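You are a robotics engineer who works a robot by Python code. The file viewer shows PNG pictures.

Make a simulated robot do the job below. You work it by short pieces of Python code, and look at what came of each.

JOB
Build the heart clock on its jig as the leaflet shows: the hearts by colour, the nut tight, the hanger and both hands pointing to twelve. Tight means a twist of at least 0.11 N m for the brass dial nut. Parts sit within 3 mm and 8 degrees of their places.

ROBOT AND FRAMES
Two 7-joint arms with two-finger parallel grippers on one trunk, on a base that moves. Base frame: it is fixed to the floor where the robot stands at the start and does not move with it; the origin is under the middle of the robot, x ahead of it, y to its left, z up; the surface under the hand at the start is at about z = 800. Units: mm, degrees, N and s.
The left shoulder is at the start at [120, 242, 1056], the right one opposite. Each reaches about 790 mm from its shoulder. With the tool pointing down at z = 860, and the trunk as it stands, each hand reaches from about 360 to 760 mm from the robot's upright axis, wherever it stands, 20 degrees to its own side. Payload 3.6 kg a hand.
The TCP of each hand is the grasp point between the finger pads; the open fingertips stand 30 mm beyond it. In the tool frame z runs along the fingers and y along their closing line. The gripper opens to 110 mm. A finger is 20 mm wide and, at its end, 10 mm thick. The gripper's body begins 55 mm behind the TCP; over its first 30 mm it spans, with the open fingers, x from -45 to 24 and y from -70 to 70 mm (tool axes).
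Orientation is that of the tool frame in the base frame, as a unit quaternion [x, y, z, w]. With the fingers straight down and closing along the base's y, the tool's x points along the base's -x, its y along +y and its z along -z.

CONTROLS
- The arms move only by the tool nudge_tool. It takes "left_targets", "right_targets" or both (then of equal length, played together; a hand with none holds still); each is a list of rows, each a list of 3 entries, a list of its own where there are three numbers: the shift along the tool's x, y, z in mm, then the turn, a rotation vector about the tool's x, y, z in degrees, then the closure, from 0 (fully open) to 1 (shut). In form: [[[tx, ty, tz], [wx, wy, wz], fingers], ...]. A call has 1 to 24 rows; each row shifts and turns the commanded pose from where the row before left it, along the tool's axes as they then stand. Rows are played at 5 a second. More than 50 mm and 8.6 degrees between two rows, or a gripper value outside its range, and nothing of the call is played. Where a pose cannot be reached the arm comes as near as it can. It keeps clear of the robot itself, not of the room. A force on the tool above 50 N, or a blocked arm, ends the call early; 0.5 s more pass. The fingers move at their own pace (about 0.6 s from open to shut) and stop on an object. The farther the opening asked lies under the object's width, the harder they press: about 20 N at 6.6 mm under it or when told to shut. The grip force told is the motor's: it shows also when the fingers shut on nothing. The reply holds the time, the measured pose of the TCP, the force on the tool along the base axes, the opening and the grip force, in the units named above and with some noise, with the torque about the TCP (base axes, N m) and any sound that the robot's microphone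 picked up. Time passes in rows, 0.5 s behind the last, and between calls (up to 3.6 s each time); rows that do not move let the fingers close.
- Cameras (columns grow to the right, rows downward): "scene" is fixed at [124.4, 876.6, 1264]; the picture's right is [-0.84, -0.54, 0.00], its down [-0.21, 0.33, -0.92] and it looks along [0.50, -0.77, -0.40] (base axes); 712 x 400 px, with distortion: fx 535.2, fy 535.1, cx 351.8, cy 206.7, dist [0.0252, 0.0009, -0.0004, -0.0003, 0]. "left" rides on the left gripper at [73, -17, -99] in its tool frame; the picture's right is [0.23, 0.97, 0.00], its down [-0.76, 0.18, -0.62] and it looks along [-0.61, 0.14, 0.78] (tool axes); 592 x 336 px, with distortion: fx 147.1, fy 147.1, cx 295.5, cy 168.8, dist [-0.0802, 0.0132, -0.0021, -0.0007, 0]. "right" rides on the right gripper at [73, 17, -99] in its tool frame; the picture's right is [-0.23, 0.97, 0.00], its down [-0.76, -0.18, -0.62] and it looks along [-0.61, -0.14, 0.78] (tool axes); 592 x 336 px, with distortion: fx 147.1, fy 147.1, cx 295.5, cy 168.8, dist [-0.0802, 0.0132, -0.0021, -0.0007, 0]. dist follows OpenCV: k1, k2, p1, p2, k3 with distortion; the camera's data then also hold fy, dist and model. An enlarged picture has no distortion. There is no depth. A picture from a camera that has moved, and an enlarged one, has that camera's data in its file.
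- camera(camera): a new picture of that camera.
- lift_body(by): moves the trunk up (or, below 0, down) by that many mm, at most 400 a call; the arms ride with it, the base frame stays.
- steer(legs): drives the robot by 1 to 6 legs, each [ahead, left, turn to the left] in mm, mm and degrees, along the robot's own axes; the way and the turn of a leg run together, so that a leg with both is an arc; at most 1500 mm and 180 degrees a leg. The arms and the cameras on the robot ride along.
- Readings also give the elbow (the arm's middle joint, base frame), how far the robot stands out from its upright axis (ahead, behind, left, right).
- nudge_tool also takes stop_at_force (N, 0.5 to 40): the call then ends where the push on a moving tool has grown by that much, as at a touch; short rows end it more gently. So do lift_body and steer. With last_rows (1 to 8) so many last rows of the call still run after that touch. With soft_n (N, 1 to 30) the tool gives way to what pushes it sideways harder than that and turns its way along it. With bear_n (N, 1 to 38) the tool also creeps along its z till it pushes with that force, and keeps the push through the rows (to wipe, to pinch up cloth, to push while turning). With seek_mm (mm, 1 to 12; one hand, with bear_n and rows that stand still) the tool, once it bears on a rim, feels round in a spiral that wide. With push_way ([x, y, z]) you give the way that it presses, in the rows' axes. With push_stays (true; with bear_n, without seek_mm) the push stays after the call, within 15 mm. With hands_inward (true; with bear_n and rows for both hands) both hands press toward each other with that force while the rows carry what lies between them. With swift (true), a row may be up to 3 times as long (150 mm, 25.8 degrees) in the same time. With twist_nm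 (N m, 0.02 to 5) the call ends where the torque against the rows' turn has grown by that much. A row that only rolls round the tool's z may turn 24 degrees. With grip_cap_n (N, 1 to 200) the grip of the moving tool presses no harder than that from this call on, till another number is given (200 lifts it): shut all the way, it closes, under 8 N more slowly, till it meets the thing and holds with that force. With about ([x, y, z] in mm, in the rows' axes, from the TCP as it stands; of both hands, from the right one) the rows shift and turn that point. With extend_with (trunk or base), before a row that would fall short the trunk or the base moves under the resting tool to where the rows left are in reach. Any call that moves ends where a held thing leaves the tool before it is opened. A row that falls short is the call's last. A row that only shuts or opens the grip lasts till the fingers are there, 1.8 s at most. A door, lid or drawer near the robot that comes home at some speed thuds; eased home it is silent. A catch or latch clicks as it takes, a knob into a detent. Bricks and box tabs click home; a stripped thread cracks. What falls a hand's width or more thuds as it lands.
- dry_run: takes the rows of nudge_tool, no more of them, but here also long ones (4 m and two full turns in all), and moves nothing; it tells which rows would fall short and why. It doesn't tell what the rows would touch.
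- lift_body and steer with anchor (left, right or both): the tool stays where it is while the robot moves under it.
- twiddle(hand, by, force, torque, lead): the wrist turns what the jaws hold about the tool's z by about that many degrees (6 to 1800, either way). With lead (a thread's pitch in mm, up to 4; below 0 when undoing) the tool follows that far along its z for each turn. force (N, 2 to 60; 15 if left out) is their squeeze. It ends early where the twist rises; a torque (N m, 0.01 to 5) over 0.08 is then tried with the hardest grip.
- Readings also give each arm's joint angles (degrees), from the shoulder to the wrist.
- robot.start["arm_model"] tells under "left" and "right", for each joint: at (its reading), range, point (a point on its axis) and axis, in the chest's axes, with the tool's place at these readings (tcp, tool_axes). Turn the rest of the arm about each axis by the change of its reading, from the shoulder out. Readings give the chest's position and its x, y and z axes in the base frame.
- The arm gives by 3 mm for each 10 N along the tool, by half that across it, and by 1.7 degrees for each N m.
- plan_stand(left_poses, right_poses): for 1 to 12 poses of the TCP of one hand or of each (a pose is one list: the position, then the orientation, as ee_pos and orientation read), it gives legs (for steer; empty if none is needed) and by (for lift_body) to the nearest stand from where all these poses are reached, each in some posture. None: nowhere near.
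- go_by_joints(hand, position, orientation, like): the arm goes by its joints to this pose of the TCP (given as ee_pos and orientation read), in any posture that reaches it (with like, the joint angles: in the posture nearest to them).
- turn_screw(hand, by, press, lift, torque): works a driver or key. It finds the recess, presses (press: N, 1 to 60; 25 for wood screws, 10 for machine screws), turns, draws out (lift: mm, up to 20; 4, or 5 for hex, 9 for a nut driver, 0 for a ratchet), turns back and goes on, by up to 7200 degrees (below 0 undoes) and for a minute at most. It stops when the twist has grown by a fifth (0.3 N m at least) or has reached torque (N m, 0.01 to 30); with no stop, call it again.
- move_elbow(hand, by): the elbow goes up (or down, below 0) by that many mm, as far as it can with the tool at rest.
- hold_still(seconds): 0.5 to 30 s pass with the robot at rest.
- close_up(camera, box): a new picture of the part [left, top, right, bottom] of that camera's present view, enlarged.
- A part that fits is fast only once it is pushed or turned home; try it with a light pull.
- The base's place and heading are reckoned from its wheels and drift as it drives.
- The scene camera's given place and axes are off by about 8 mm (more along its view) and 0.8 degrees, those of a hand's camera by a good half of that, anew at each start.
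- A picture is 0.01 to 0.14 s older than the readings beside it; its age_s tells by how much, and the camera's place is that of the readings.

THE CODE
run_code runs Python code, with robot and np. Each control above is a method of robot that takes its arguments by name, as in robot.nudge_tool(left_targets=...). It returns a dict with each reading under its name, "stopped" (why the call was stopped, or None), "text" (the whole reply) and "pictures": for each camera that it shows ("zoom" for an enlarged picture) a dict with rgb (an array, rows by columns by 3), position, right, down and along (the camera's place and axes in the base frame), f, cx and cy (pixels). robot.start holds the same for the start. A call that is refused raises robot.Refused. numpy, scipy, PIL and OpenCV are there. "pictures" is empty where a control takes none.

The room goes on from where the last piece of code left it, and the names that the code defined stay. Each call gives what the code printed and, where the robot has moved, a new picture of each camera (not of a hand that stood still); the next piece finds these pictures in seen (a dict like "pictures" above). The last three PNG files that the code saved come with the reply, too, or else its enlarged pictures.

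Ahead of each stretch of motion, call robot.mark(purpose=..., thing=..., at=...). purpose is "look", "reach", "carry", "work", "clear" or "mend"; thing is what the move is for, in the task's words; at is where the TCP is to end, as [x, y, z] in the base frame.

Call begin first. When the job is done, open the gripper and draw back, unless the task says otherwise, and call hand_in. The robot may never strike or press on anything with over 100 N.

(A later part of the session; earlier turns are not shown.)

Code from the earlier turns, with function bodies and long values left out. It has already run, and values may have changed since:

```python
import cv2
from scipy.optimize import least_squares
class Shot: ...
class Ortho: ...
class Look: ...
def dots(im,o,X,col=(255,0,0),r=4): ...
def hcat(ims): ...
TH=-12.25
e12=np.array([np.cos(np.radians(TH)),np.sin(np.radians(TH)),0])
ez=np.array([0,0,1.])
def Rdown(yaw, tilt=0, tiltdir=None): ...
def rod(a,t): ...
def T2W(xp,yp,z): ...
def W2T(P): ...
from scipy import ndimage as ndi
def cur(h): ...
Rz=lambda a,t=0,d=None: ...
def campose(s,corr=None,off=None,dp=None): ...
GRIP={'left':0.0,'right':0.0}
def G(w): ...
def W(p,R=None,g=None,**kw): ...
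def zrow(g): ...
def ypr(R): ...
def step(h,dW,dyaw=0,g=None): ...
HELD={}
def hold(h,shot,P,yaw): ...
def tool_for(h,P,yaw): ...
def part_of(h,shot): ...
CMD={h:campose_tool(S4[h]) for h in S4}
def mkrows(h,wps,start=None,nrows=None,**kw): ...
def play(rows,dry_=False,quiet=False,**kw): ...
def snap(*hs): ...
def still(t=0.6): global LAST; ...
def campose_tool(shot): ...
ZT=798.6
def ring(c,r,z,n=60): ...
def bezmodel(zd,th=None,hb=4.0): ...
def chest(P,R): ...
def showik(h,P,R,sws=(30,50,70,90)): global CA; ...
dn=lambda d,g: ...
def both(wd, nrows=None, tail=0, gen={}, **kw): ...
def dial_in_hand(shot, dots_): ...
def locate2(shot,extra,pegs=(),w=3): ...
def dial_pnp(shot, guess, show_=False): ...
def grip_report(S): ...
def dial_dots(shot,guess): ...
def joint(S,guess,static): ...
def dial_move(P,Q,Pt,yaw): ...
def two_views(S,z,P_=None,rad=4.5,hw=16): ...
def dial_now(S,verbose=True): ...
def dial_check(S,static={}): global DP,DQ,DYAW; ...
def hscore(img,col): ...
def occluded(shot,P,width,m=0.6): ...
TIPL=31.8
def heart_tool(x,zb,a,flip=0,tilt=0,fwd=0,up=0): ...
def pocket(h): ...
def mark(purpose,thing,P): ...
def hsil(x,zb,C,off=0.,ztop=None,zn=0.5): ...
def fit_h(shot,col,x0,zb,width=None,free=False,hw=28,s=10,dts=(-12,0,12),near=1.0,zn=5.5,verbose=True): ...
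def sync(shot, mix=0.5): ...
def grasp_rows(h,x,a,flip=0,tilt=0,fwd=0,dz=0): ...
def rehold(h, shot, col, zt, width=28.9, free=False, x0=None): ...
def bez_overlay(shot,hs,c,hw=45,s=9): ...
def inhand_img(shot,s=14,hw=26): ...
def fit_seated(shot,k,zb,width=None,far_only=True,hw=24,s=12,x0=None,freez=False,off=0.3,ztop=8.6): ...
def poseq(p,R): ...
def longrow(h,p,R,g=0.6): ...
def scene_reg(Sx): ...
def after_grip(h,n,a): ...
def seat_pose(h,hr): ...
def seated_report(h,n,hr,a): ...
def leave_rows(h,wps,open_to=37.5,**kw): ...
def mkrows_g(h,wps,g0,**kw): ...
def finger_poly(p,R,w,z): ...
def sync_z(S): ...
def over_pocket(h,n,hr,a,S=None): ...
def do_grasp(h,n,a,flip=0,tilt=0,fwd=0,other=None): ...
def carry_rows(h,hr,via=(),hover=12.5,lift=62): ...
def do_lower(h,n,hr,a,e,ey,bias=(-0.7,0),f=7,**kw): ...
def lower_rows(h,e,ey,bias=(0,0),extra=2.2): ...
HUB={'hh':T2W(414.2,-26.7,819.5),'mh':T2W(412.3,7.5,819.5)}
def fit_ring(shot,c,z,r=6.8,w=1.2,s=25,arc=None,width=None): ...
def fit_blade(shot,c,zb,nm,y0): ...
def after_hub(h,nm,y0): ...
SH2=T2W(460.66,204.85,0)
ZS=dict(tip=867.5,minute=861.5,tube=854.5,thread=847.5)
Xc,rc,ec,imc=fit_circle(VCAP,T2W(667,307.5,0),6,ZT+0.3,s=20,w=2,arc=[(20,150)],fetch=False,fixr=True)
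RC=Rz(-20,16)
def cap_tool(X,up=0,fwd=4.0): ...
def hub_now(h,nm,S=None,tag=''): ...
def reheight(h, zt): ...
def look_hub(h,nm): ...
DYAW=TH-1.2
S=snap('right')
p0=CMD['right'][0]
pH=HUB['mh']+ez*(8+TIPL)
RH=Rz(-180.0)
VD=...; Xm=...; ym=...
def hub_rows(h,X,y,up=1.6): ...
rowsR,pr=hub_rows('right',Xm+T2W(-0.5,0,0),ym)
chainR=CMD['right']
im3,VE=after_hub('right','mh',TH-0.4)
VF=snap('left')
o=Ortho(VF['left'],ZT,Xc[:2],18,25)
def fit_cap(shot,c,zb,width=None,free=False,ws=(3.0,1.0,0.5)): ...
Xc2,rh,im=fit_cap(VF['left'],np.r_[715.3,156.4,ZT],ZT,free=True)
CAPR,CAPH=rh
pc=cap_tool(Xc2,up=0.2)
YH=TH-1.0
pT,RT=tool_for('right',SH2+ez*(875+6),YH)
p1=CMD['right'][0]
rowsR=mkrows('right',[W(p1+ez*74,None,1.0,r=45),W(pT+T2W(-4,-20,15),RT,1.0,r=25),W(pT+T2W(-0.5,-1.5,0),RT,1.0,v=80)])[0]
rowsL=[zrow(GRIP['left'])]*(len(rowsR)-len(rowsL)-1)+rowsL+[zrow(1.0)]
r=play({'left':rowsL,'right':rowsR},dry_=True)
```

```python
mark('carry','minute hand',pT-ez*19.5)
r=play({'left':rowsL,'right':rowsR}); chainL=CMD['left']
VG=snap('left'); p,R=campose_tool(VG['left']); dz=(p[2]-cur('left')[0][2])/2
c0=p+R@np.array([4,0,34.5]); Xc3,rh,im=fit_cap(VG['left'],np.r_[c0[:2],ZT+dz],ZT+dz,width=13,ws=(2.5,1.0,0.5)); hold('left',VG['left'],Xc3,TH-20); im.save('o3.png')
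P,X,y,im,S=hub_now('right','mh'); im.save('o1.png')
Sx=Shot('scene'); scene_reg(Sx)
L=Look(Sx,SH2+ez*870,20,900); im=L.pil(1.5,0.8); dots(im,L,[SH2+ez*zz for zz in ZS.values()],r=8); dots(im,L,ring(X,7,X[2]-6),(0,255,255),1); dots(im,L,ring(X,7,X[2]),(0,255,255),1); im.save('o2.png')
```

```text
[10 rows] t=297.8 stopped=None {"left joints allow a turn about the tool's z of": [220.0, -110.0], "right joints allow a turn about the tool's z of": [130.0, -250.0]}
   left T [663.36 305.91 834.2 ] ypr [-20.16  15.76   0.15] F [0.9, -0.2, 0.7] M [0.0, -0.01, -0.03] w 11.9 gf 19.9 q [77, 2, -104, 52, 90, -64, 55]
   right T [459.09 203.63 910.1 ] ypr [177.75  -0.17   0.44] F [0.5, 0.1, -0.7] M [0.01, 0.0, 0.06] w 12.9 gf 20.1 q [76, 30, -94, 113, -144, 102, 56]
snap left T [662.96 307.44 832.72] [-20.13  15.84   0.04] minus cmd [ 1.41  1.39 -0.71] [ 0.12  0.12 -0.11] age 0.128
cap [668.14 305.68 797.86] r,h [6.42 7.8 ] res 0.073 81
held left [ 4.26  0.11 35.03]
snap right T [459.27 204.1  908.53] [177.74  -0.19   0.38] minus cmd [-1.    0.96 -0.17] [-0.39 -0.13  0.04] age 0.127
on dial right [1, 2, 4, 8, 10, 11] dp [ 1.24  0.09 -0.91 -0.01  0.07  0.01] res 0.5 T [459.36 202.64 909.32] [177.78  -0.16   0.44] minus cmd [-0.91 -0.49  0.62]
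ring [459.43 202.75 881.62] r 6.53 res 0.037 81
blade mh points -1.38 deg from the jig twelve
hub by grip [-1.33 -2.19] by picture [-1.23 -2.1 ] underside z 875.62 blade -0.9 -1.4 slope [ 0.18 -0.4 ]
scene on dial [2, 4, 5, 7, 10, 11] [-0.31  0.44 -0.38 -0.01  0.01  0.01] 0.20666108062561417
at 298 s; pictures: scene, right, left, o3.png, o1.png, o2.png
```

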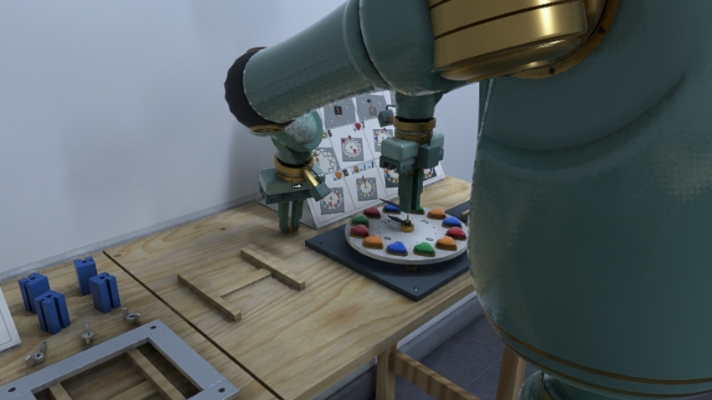

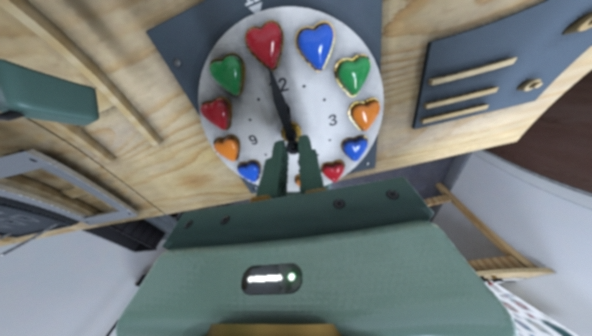

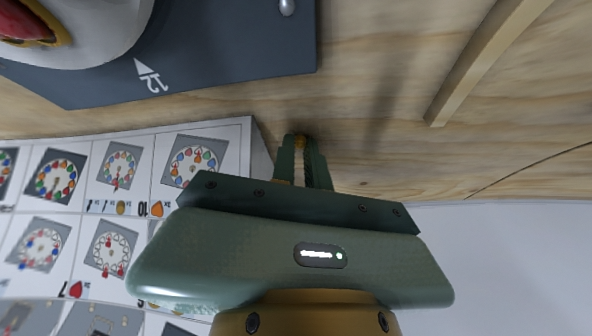

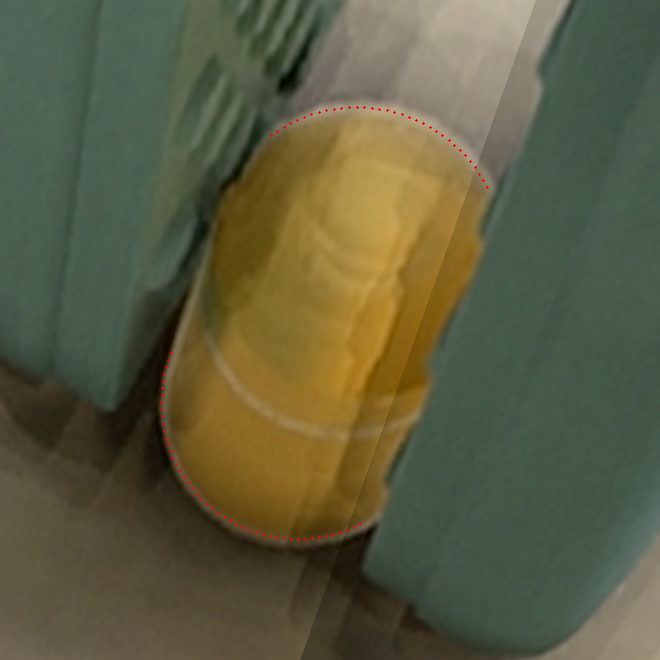

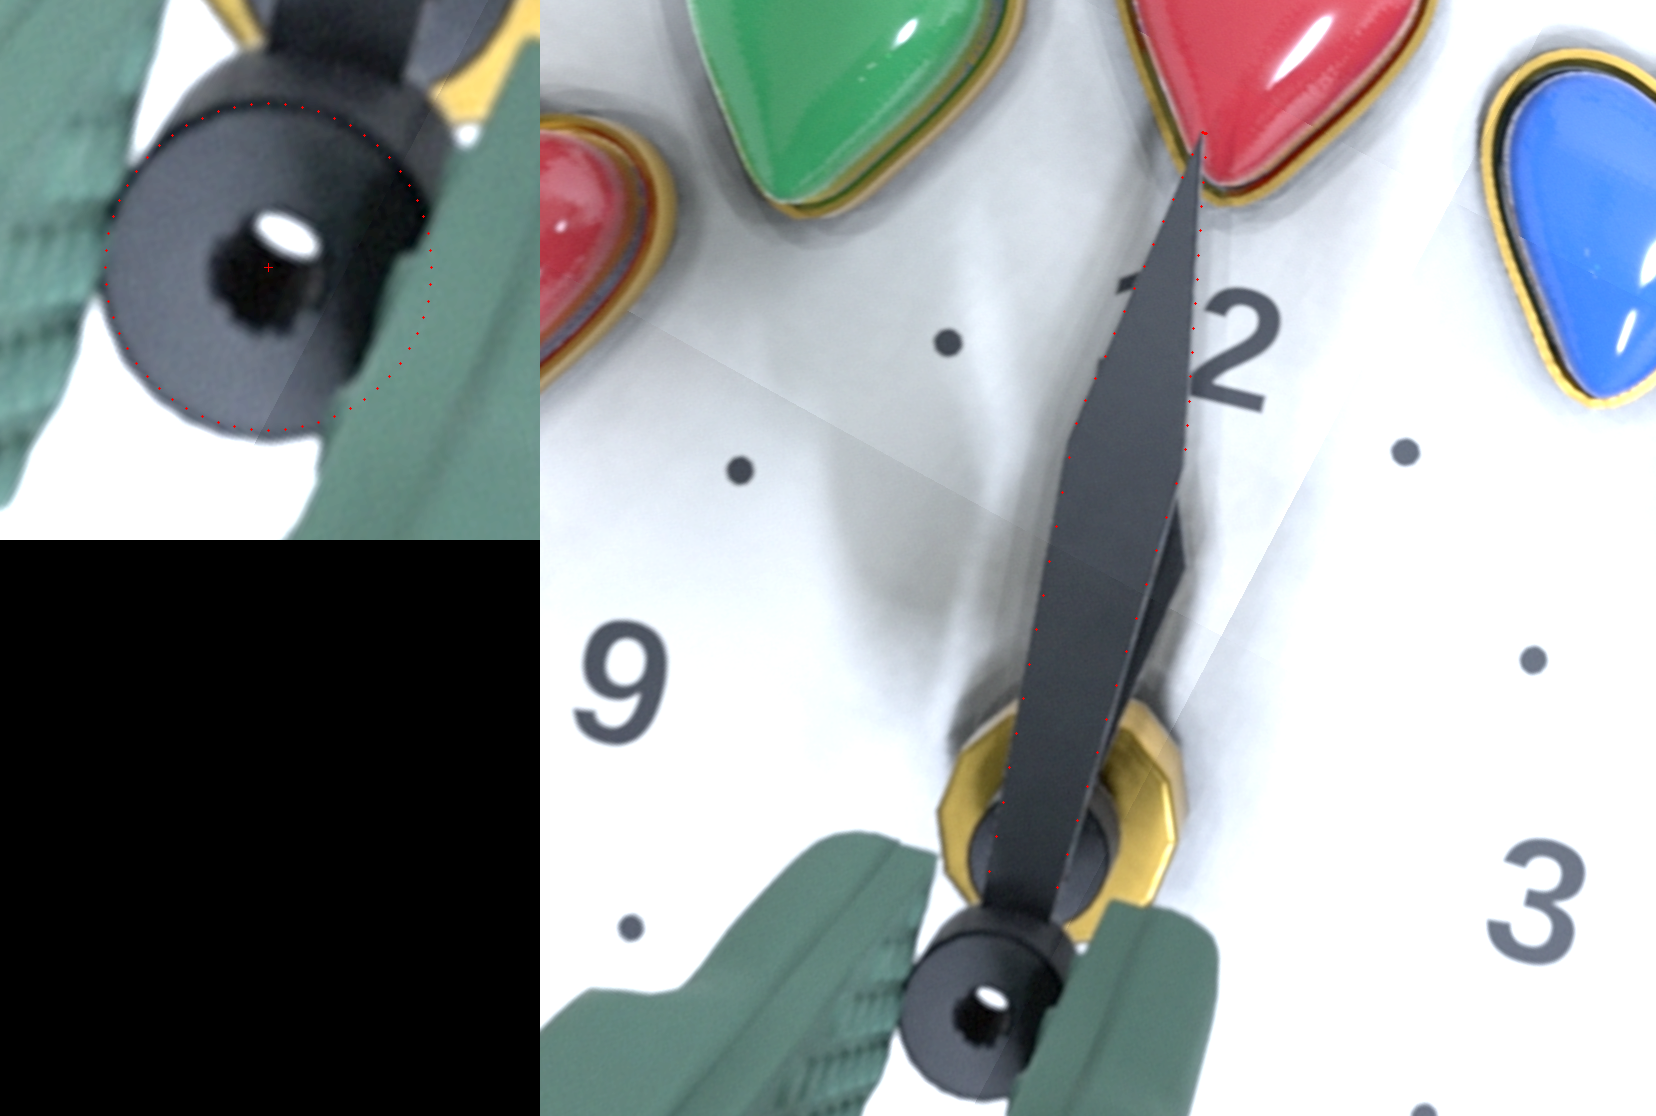

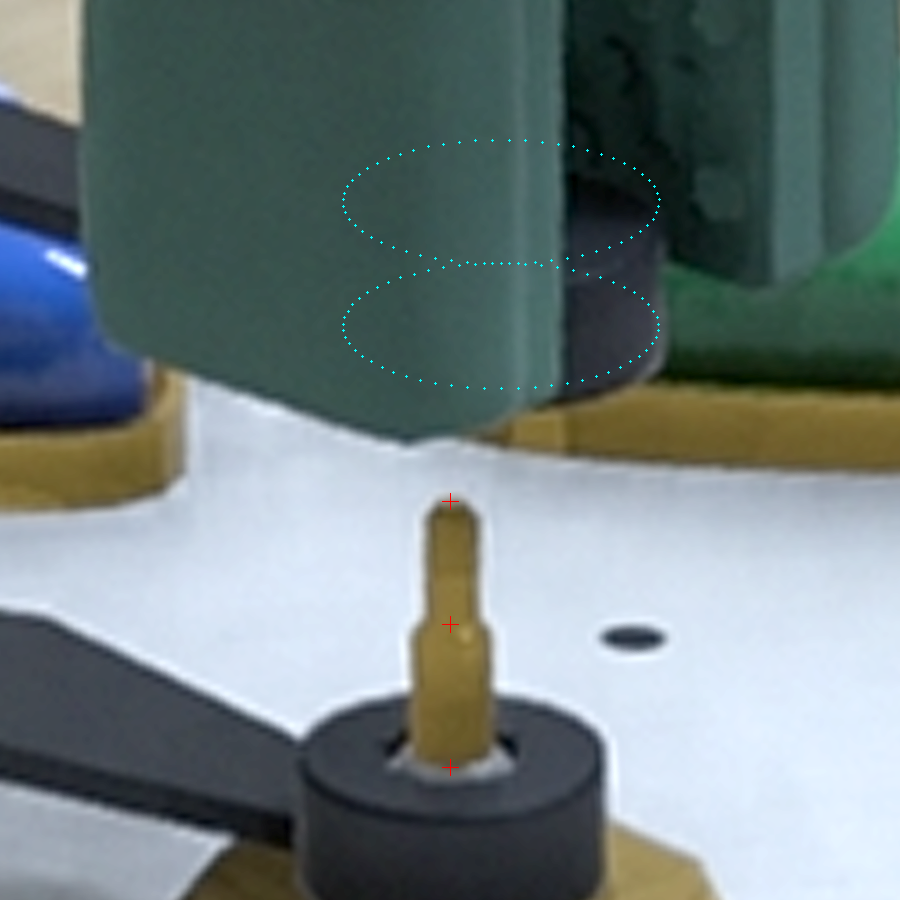

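```python
hold('right',S['right'],X,y); reheight('right',28.5)
P,y,Q=part_of('right',S['right']); AIM=T2W(-0.3,0.35,0); e=P-SH2-AIM; print(W2T(e))
p,R=CMD['right']; dz=P[2]-6-869.3
Rt=rod(ez,np.radians(0.3))@Q.T@rod(ez,np.radians(y))  # level the hub
Rn=rod(ez,np.radians(y+0.3))@HELD['right'][1].T
pn=SH2+AIM+ez*(869.3+6)-Rn@HELD['right'][0]+T2W(-0.3,-0.4,0)
rows=mkrows('right',[W(pn,Rn,v=25)])[0]
mark('carry','minute hand',pn-ez*13.5)
r=play({'right':rows})
P,X,y,S=look_hub('right','mh')
```

```text
held right [-0.01 -0.32 27.7 ]
held [-0.48 -0.43 28.5 ]
[ -1.39  -2.33 880.82]
[2 rows] t=298.5 stopped=None {"right joints allow a turn about the tool's z of": [130.0, -250.0]}
   right T [462.16 205.53 903.6 ] ypr [177.86  -0.17   0.44] F [-0.9, 0.5, -0.4] M [0.02, -0.02, 0.01] w 12.9 gf 20.0 q [75, 29, -94, 112, -144, 101, 56]
snap right T [462.76 206.26 904.68] [177.78  -0.16   0.32] minus cmd [2.3  1.69 0.87] [ 0.12 -0.03 -0.3 ] age 0.109
on dial right [1, 2, 4, 5, 8, 10, 11] dp [ 0.52  0.48  1.79 -0.04  0.05 -0.04] res 0.7 T [461.08 206.07 903.62] [177.84  -0.12   0.32] minus cmd [ 0.63  1.49 -0.18]
ring [460.66 206.35 875.12] r 6.59 res 0.036 78
blade mh points -1.31 deg from the jig twelve
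hub by grip [0.01 1.5 ] by picture [0.  1.5] underside z 869.12 blade -1.3 -1.3 slope [-0.04  0.11]
scene on dial [2, 4, 5, 7, 10, 11] [-0.29  0.44 -0.36 -0.01  0.01  0.01] 0.223414567432495
at 299 s; pictures: scene, right, o1.png
```

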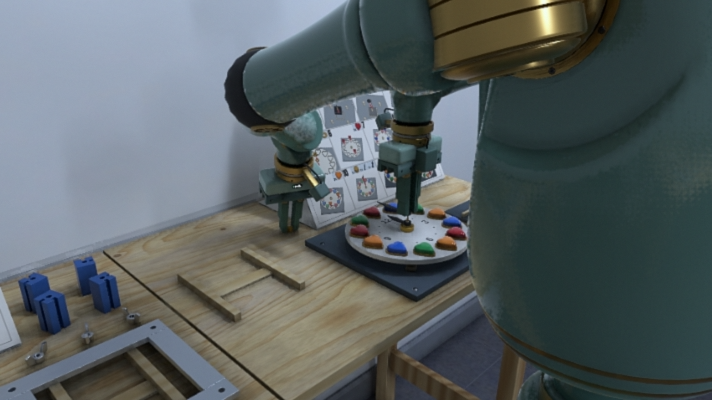

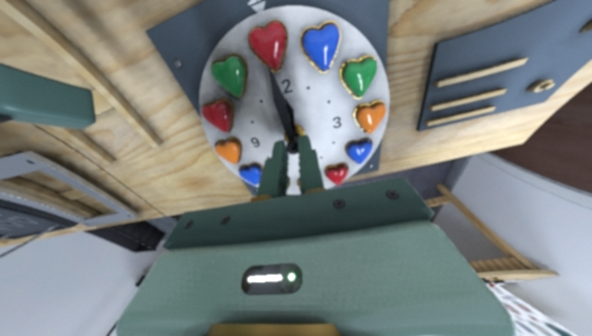

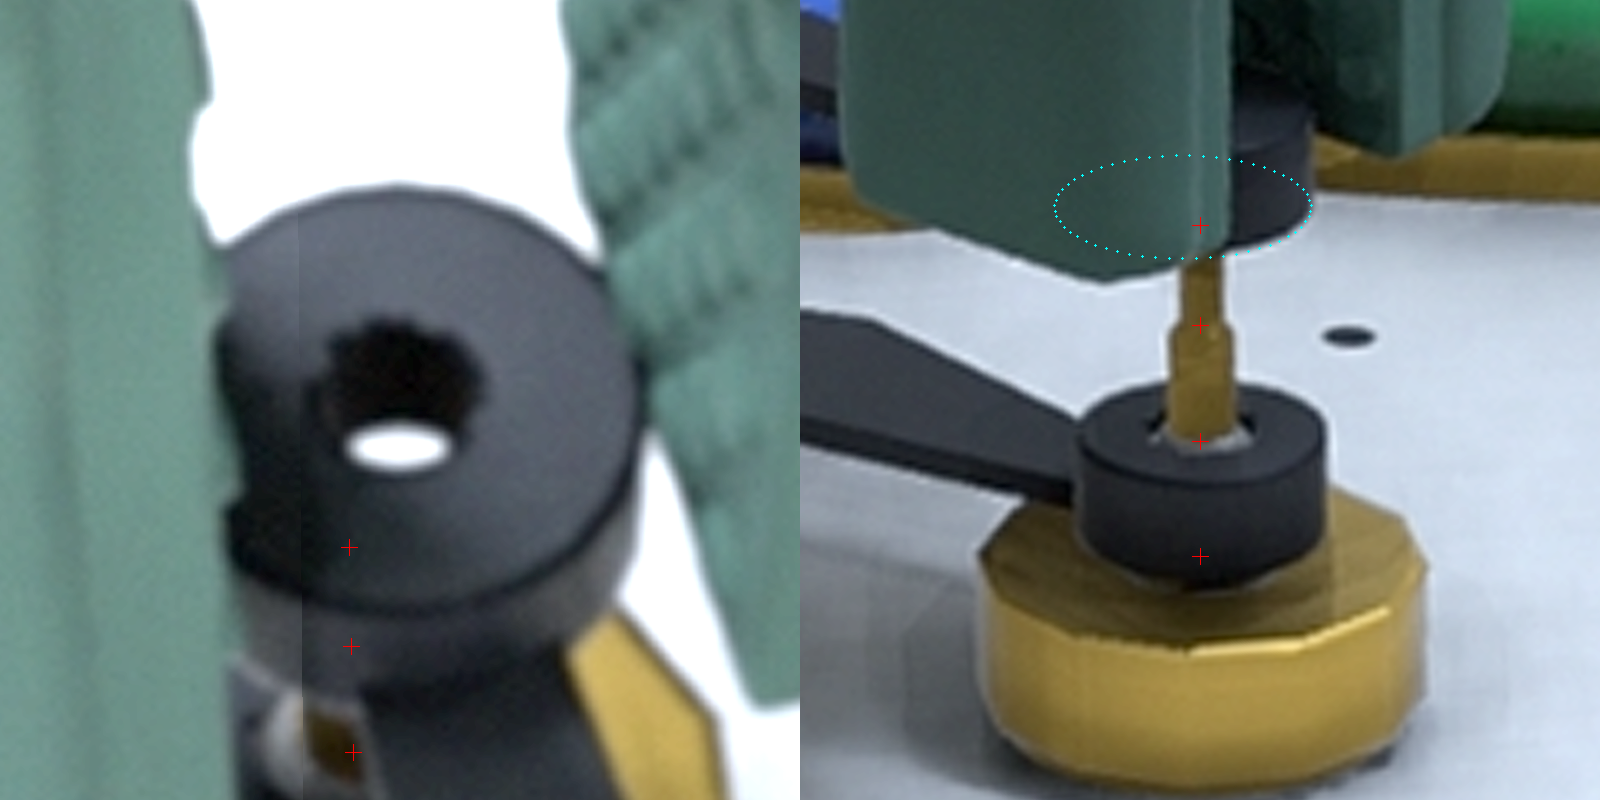

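```python
rows=[step('right',T2W(-0.5,-0.8,-0.2))]+[step('right',T2W(-0.08,0,-2.4))]*7
mark('carry','minute hand',CMD['right'][0]+T2W(-0.3,-1.1,-13.6))
r=play({'right':rows},stop_at_force=5)
P,X,y,S=look_hub('right','mh')
```

```text
[8 rows] t=300.5 stopped=stopped in row 8 (right hand): the force on the tool changed by as much as was asked; the commanded pose now lies on the row's line, as far along as the tool got {"right joints allow a turn about the tool's z of": [130.0, -260.0], 'heard': 'snap', 'stopped in row 8 (right hand)': "the force on the tool changed by as much as was asked; the commanded pose now lies on the row's line, as far along as the tool got"}
   right T [459.52 204.96 892.  ] ypr [177.86  -0.06   0.45] F [-0.8, -0.9, -2.2] M [-0.02, 0.02, 0.0] w 12.9 gf 20.3 q [74, 29, -95, 111, -145, 100, 56]
snap right T [460.88 204.61 890.36] [177.81  -0.12   0.26] minus cmd [ 1.37 -0.34 -1.64] [ 0.18 -0.11 -0.05] age 0.136
on dial right [1, 2, 4, 5, 10, 11] dp [-0.14 -0.05  0.01 -0.02  0.01  0.04] res 0.5 T [460.93 204.73 890.34] [177.79  -0.1    0.28] minus cmd [ 1.41 -0.22 -1.66]
ring [460.52 205.08 861.84] r 6.6 res 0.046 78
blade mh points -1.17 deg from the jig twelve
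hub by grip [-0.15  0.19] by picture [-0.14  0.23] underside z 855.84 blade -1.4 -1.2 slope [-0.06  0.16]
scene on dial [4, 5, 7, 10, 11] [-0.42  0.24 -0.09 -0.01  0.01  0.02] 0.4168900681768284
at 301 s; pictures: scene, right, o1.png
```

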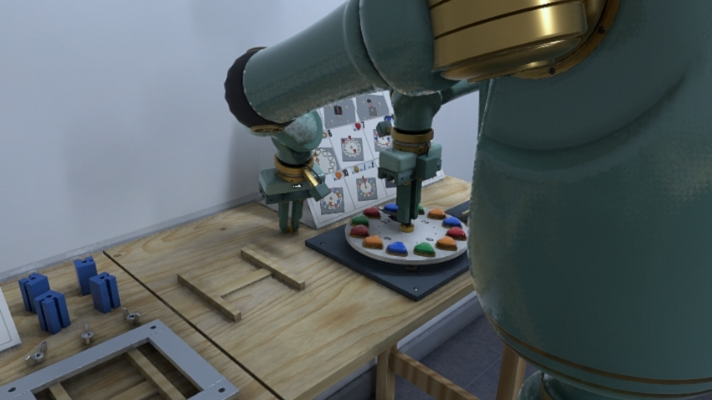

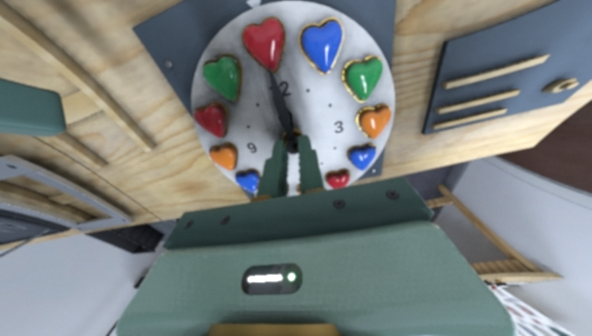

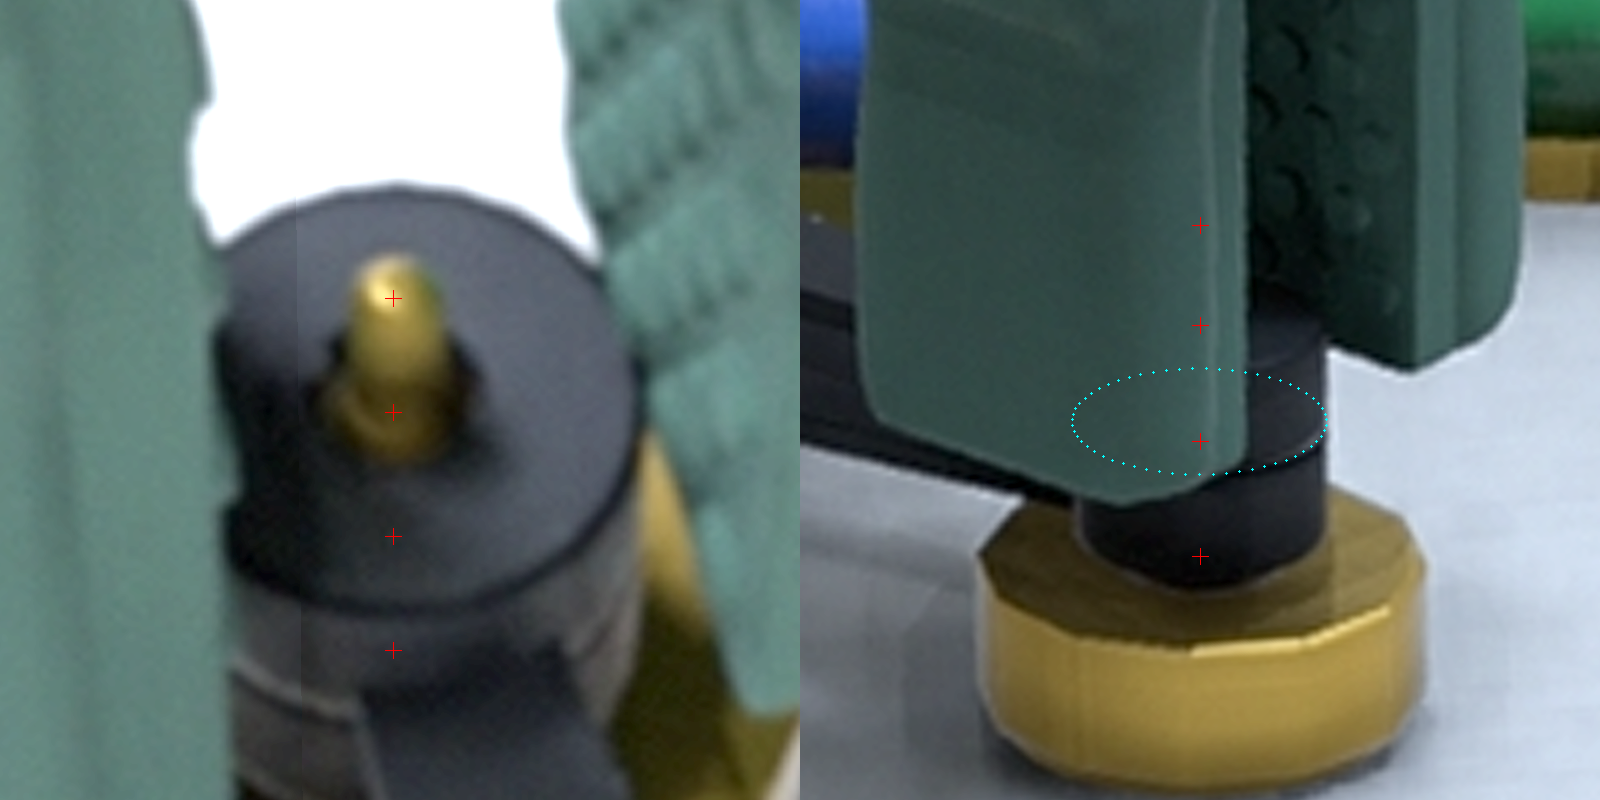

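```python
p0=CMD['right'][0]
r=still(0.5); print([l for l in r['text'].split('\n') if l.startswith(('right_mean','heard'))])
mark('clear','minute hand',p0+ez*30)
r=play({'right':[zrow(G(24))]}); print([l for l in r['text'].split('\n') if l.startswith('heard')])
rowsR=mkrows('right',[W(p0+ez*32,None,G(26),r=10),W(T2W(445,10,930),Rz(-165),G(50))])[0]
CMD['left']=((campose_tool(VG['left'])[0]+cur('left')[0]+chainL[0])/3,campose_tool(VG['left'])[1])
pT,RT=tool_for('left',SH2+ez*876,TH-50); print(W2T(pT),ypr(RT))
p1=CMD['left'][0]
rowsL=mkrows('left',[W(p1+T2W(-6,2,80),None,1.0,r=45),W(pT+T2W(20,12,14),RT,1.0,r=25),W(pT,RT,1.0,v=80)])[0]
rowsL=[zrow(1.0)]+rowsL
print(len(rowsL),len(rowsR))
r=play({'left':rowsL,'right':rowsR},dry_=True)
if 'every row' in r['text']:
    mark('carry','brass cap',pT-ez*14)
    r=play({'left':rowsL,'right':rowsR})
    def look_cap(wide=False):
        S=snap('left'); dial_now(S); P,y,Q=part_of('left',S['left']); sync(S['left'])
        X,rh,im=fit_cap(S['left'],P,P[2],width=13,ws=(1.0,0.5))
        print('cap by grip',W2T(P-SH2),'by picture',W2T(X-SH2),'slope',np.degrees(Q[2,:2]).round(2))
        Sx=Shot('scene'); scene_reg(Sx); ims=[]
        for sh in (S['left'],Sx):
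            L=Look(sh,SH2+ez*867,18,800); i2=L.pil(1.5,0.8); dots(i2,L,[SH2+ez*zz for zz in (861.5,867.5)],r=8); dots(i2,L,ring(P,6.45,P[2]),(0,255,255),1); dots(i2,L,ring(SH2,6.8,861.9),(255,255,0),1); ims.append(i2)
        hcat(ims).save('o1.png'); return P,X,S,Sx
    P,X,S,Sx=look_cap()
```

```text
still t 301.1 {'left': (array([663.54, 306.05, 834.1 ]), [-0.7, 0.0, 0.2]), 'right': (array([459.4 , 205.03, 891.9 ]), [1.0, -0.5, -2.1])} [179.9, 258.2, 1242.4]
['right_mean force: [-0.39, -0.06, -2.39]']
[1 rows] t=301.6 stopped=None {"right joints allow a turn about the tool's z of": [130.0, -260.0]}
   right T [460.47 206.7  891.3 ] ypr [178.09  -0.14   0.21] F [-0.8, 0.5, -0.8] M [0.01, 0.0, 0.01] w 24.1 gf 0.1 q [74, 29, -95, 111, -145, 100, 56]
[]
[457.06 208.96 910.86] [-50.13  15.84   0.04]
13 9
13 rows: every row is in reach
[13 rows] t=304.7 stopped=None {"left joints allow a turn about the tool's z of": [250.0, -90.0], "right joints allow a turn about the tool's z of": [160.0, -200.0]}
   left T [457.46 209.73 910.6 ] ypr [-50.07  15.91   0.35] F [-0.5, 0.6, 0.7] M [0.01, 0.02, 0.0] w 11.9 gf 20.3 q [86, 3, -108, 101, 84, -77, 77]
   right T [446.53   8.96 932.8 ] ypr [-165.03   -0.12   -0.23] F [0.3, -0.8, 0.1] M [-0.01, 0.03, -0.03] w 49.7 gf 0.1 q [81, 66, -97, 125, -134, 91, 20]
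snap left T [457.28 210.79 909.31] [-50.07  15.96   0.25] minus cmd [ 0.22  1.83 -1.55] [-0.01 -0.24  0.11] age 0.118
on dial left [4, 5, 7, 8, 10, 11] dp [-0.1   0.1   0.39 -0.02  0.02  0.08] res 0.7 T [457.55 210.5  909.2 ] [-50.13  15.96   0.34] minus cmd [ 0.5   1.54 -1.66]
cap [461.25 206.38 874.35] r,h [6.41 7.84] res 0.05 82
cap by grip [  0.68   1.6  874.35] by picture [  0.59   1.53 874.35] slope [0.12 0.29]
scene on dial [4, 5, 7, 10, 11] [-0.32  0.23  0.02 -0.01  0.    0.02] 0.2897800996265465
at 305 s; pictures: scene, right, left, o1.png
```

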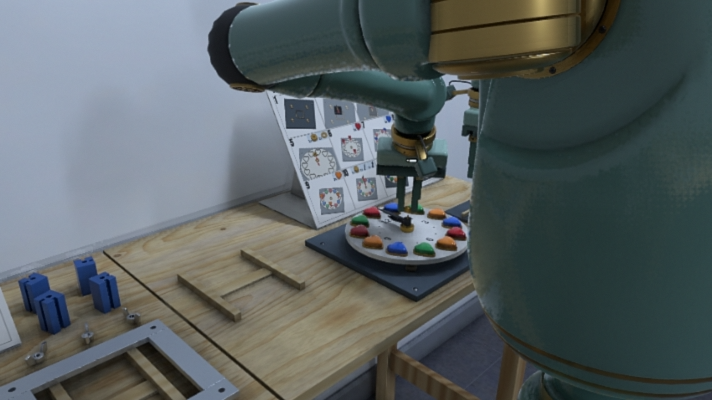

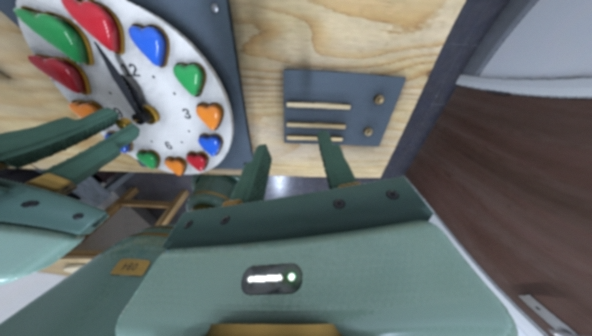

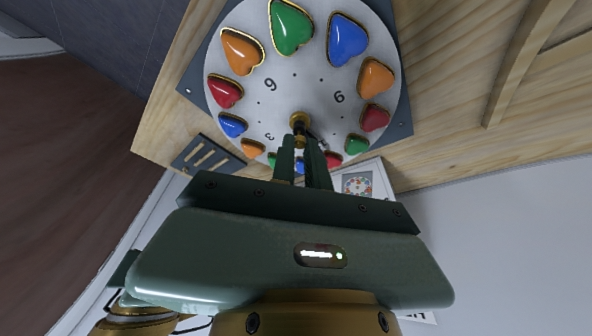

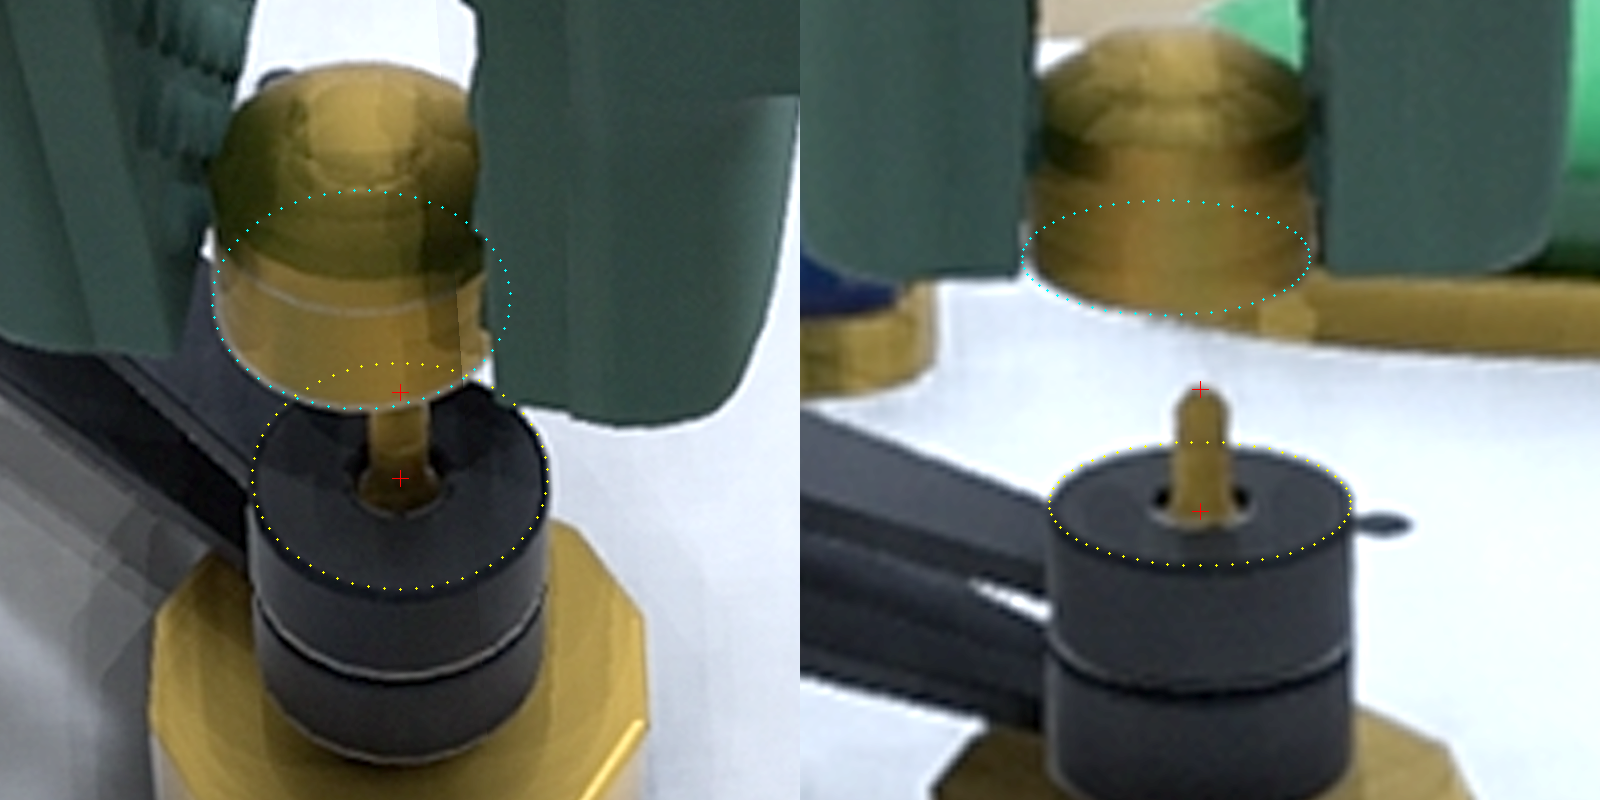

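```python
d=T2W(-0.55-0.35,-1.4,-5.3)
mark('carry','brass cap',CMD['left'][0]+T2W(-0.55,-1.45,-12.4))
r=play({'left':[step('left',d*np.array([.7,.7,.5])),step('left',d*np.array([.3,.3,.5]))]})
P,X,S,Sx=look_cap()
```

```text
[2 rows] t=305.3 stopped=None {"left joints allow a turn about the tool's z of": [250.0, -100.0]}
   left T [455.45 208.17 905.  ] ypr [-50.09  16.1    0.47] F [0.3, 0.0, -0.1] M [0.03, -0.03, 0.02] w 11.9 gf 20.6 q [85, 3, -108, 100, 83, -76, 77]
snap left T [454.93 208.43 904.81] [-50.18  16.05   0.38] minus cmd [-1.73 -0.67  0.91] [-0.06 -0.08 -0.04] age 0.134
on dial left [4, 5, 7, 8, 10, 11] dp [ 0.9   0.89  0.75 -0.03  0.07  0.02] res 0.5 T [456.5  208.58 905.08] [-50.15  16.06   0.44] minus cmd [-0.15 -0.52  1.18]
cap [460.25 204.44 870.25] r,h [6.42 7.84] res 0.05 81
cap by grip [ -0.28  -0.33 870.25] by picture [ -0.41  -0.41 870.25] slope [0.23 0.39]
scene on dial [4, 5, 7, 10, 11] [-0.33  0.23 -0.02 -0.01  0.    0.01] 0.3006022890331139
at 305 s; pictures: scene, left, o1.png
```

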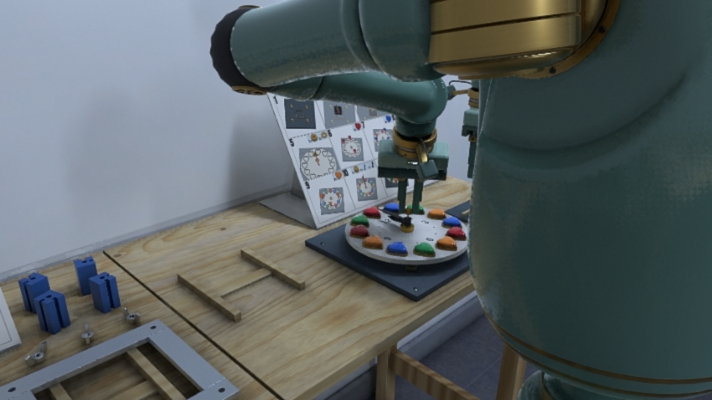

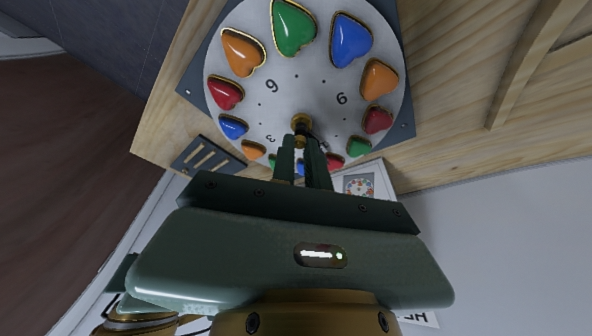

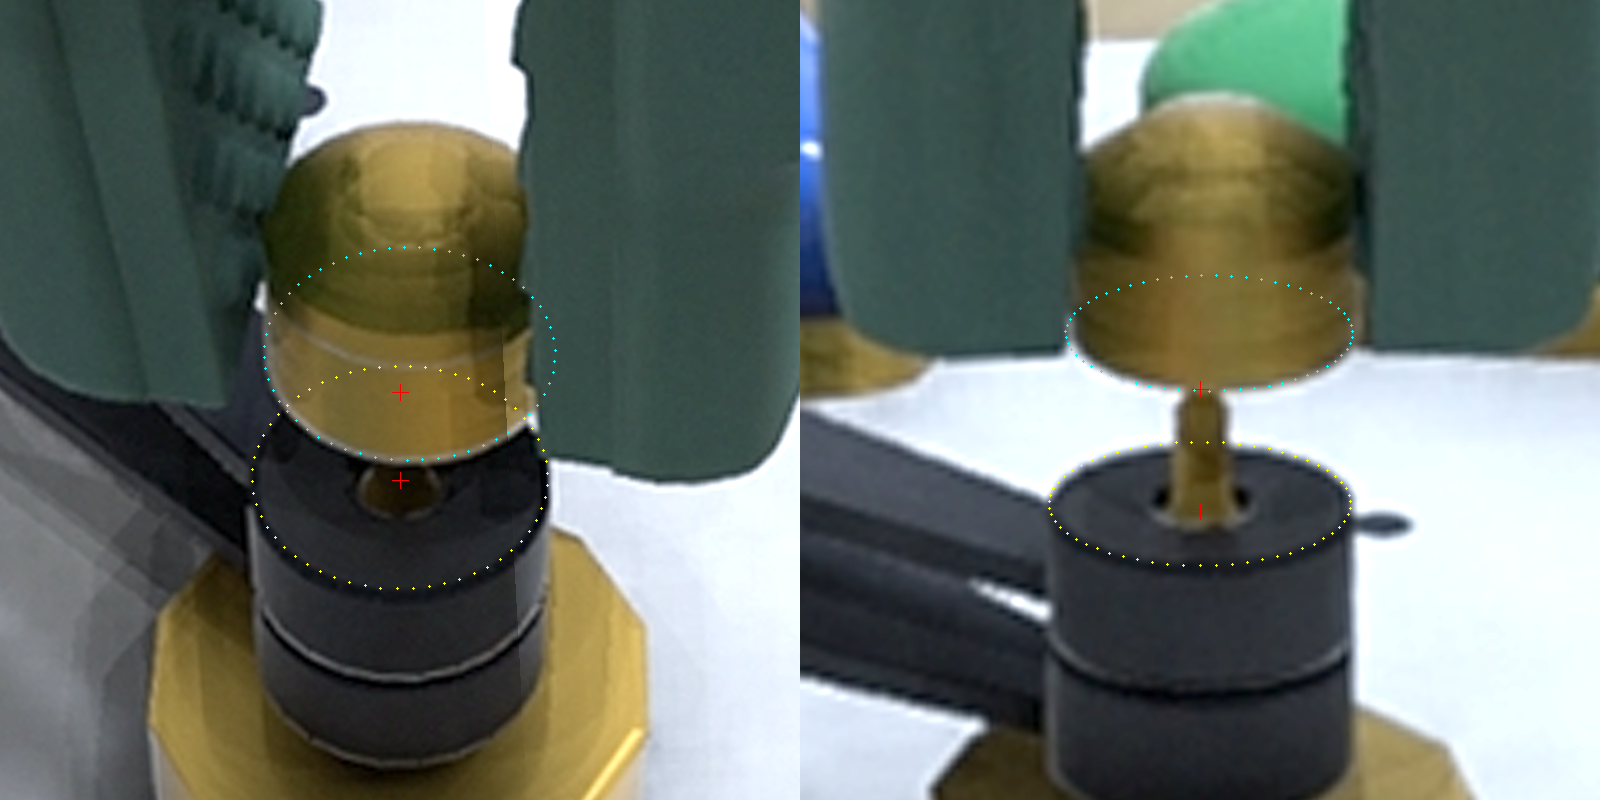

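```python
rows=[step('left',T2W(0.2,0.35,-1.2))]+[step('left',-ez*2.2)]*5
mark('carry','brass cap',CMD['left'][0]+T2W(0.35,0.35,-8.3))
r=play({'left':rows},stop_at_force=5)
P,X,S,Sx=look_cap()
```

```text
[6 rows] t=306.9 stopped=stopped in row 6 (left hand): the force on the tool changed by as much as was asked; the commanded pose now lies on the row's line, as far along as the tool got {"left joints allow a turn about the tool's z of": [250.0, -100.0], 'stopped in row 6 (left hand)': "the force on the tool changed by as much as was asked; the commanded pose now lies on the row's line, as far along as the tool got"}
   left T [455.88 209.49 898.8 ] ypr [-49.98  16.01   0.4 ] F [1.5, -2.0, 1.8] M [-0.03, 0.0, 0.0] w 11.9 gf 19.9 q [84, 3, -108, 100, 82, -76, 77]
snap left T [456.57 209.57 899.35] [-50.14  16.25   0.44] minus cmd [0.69 0.08 0.55] [-0.19 -0.14 -0.15] age 0.119
on dial left [4, 5, 7, 8, 10, 11] dp [-0.35 -0.65  0.27  0.06  0.02 -0.01] res 0.6 T [456.17 209.43 898.59] [-50.12  16.19   0.42] minus cmd [ 0.29 -0.06 -0.21]
cap [459.96 205.23 863.77] r,h [6.42 7.87] res 0.051 83
cap by grip [ -0.57   0.45 863.77] by picture [ -0.7    0.38 863.77] slope [0.35 0.36]
scene on dial [4, 5, 7, 10, 11] [-0.33  0.23  0.01 -0.01  0.    0.02] 0.30316485105298663
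at 307 s; pictures: scene, left, o1.png
```

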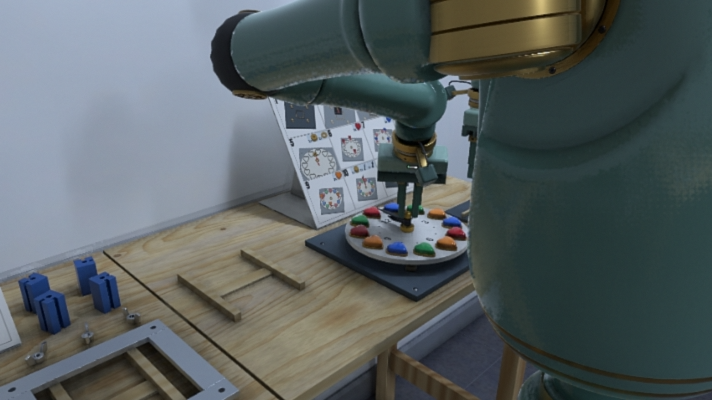

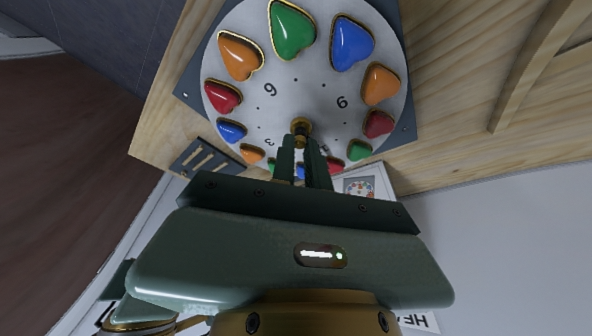

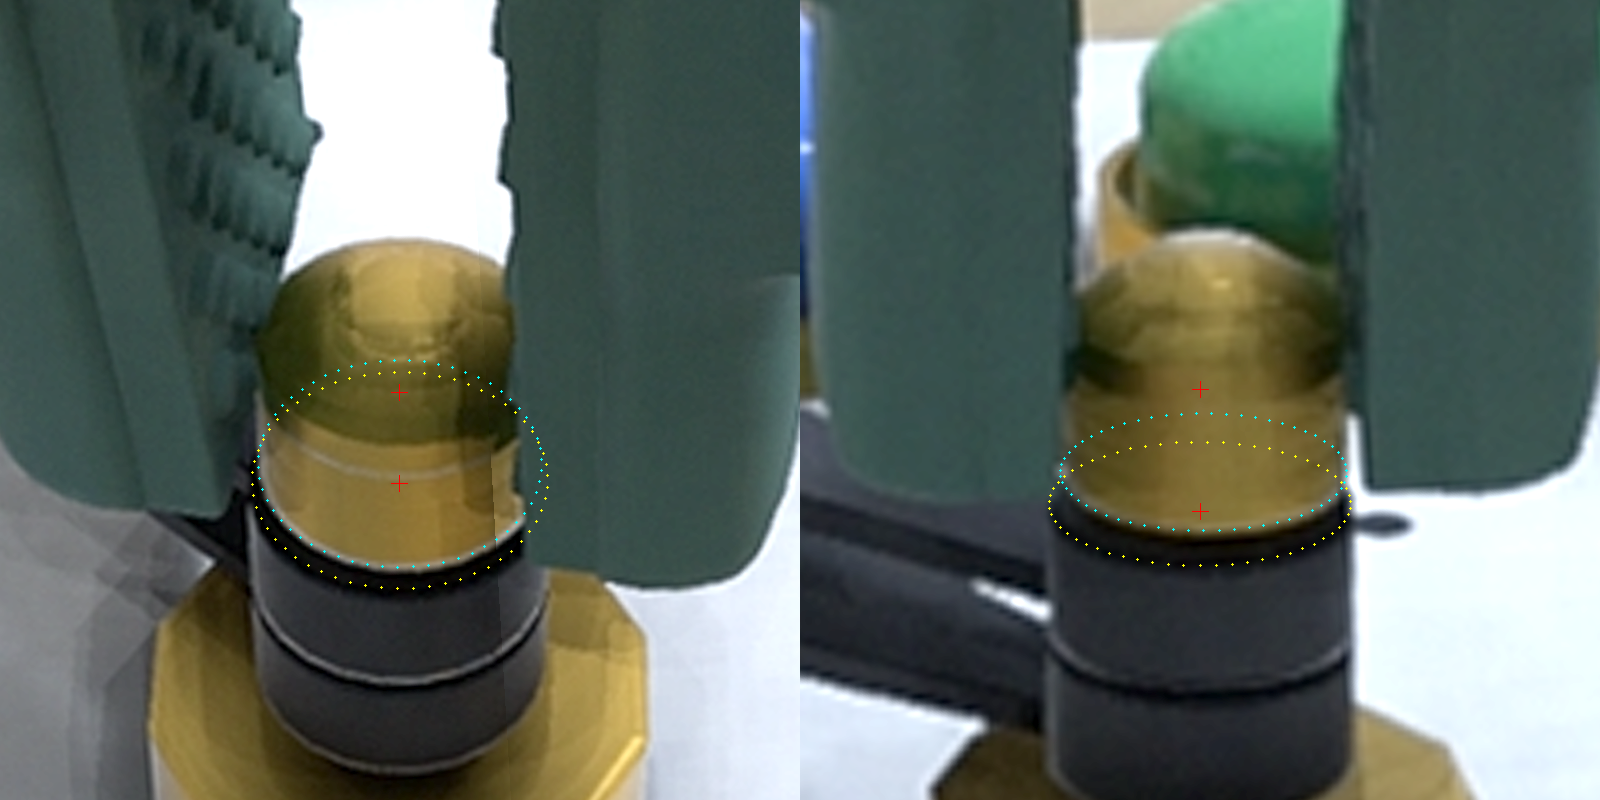

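```python
rows=[step('left',T2W(0.45,-0.4,-1.0))]+[step('left',-ez*1.8)]*4
mark('work','brass cap',CMD['left'][0]+T2W(0.4,-0.35,-1.6))
r=play({'left':rows},stop_at_force=8)
P,X,S,Sx=look_cap()
```

```text
[5 rows] t=308.3 stopped=stopped in row 4 (left hand): the force on the tool changed by as much as was asked; the commanded pose now lies on the row's line, as far along as the tool got {"left joints allow a turn about the tool's z of": [250.0, -100.0], 'heard': 'snap', 'stopped in row 4 (left hand)': "the force on the tool changed by as much as was asked; the commanded pose now lies on the row's line, as far along as the tool got"}
   left T [454.99 208.37 896.6 ] ypr [-50.07  15.91   0.35] F [-0.1, 0.6, 2.3] M [0.02, -0.04, 0.03] w 12.0 gf 19.8 q [84, 3, -108, 99, 82, -76, 76]
snap left T [455.87 210.11 898.11] [-50.04  16.01   0.33] minus cmd [0.88 1.74 1.51] [-0.1  -0.04  0.02] age 0.107
on dial left [4, 5, 7, 8, 10, 11] dp [-0.21  0.02  1.55  0.01 -0.01  0.08] res 0.9 T [456.71 209.12 897.23] [-50.12  15.99   0.39] minus cmd [1.71 0.75 0.63]
cap [460.59 204.88 862.39] r,h [6.43 7.85] res 0.035 81
cap by grip [ -0.12   0.23 862.39] by picture [ -0.07   0.03 862.39] slope [0.16 0.34]
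scene on dial [4, 5, 7, 10, 11] [-0.42  0.23  0.02 -0.01  0.01  0.02] 0.4670193954515317
at 308 s; pictures: scene, o1.png
```

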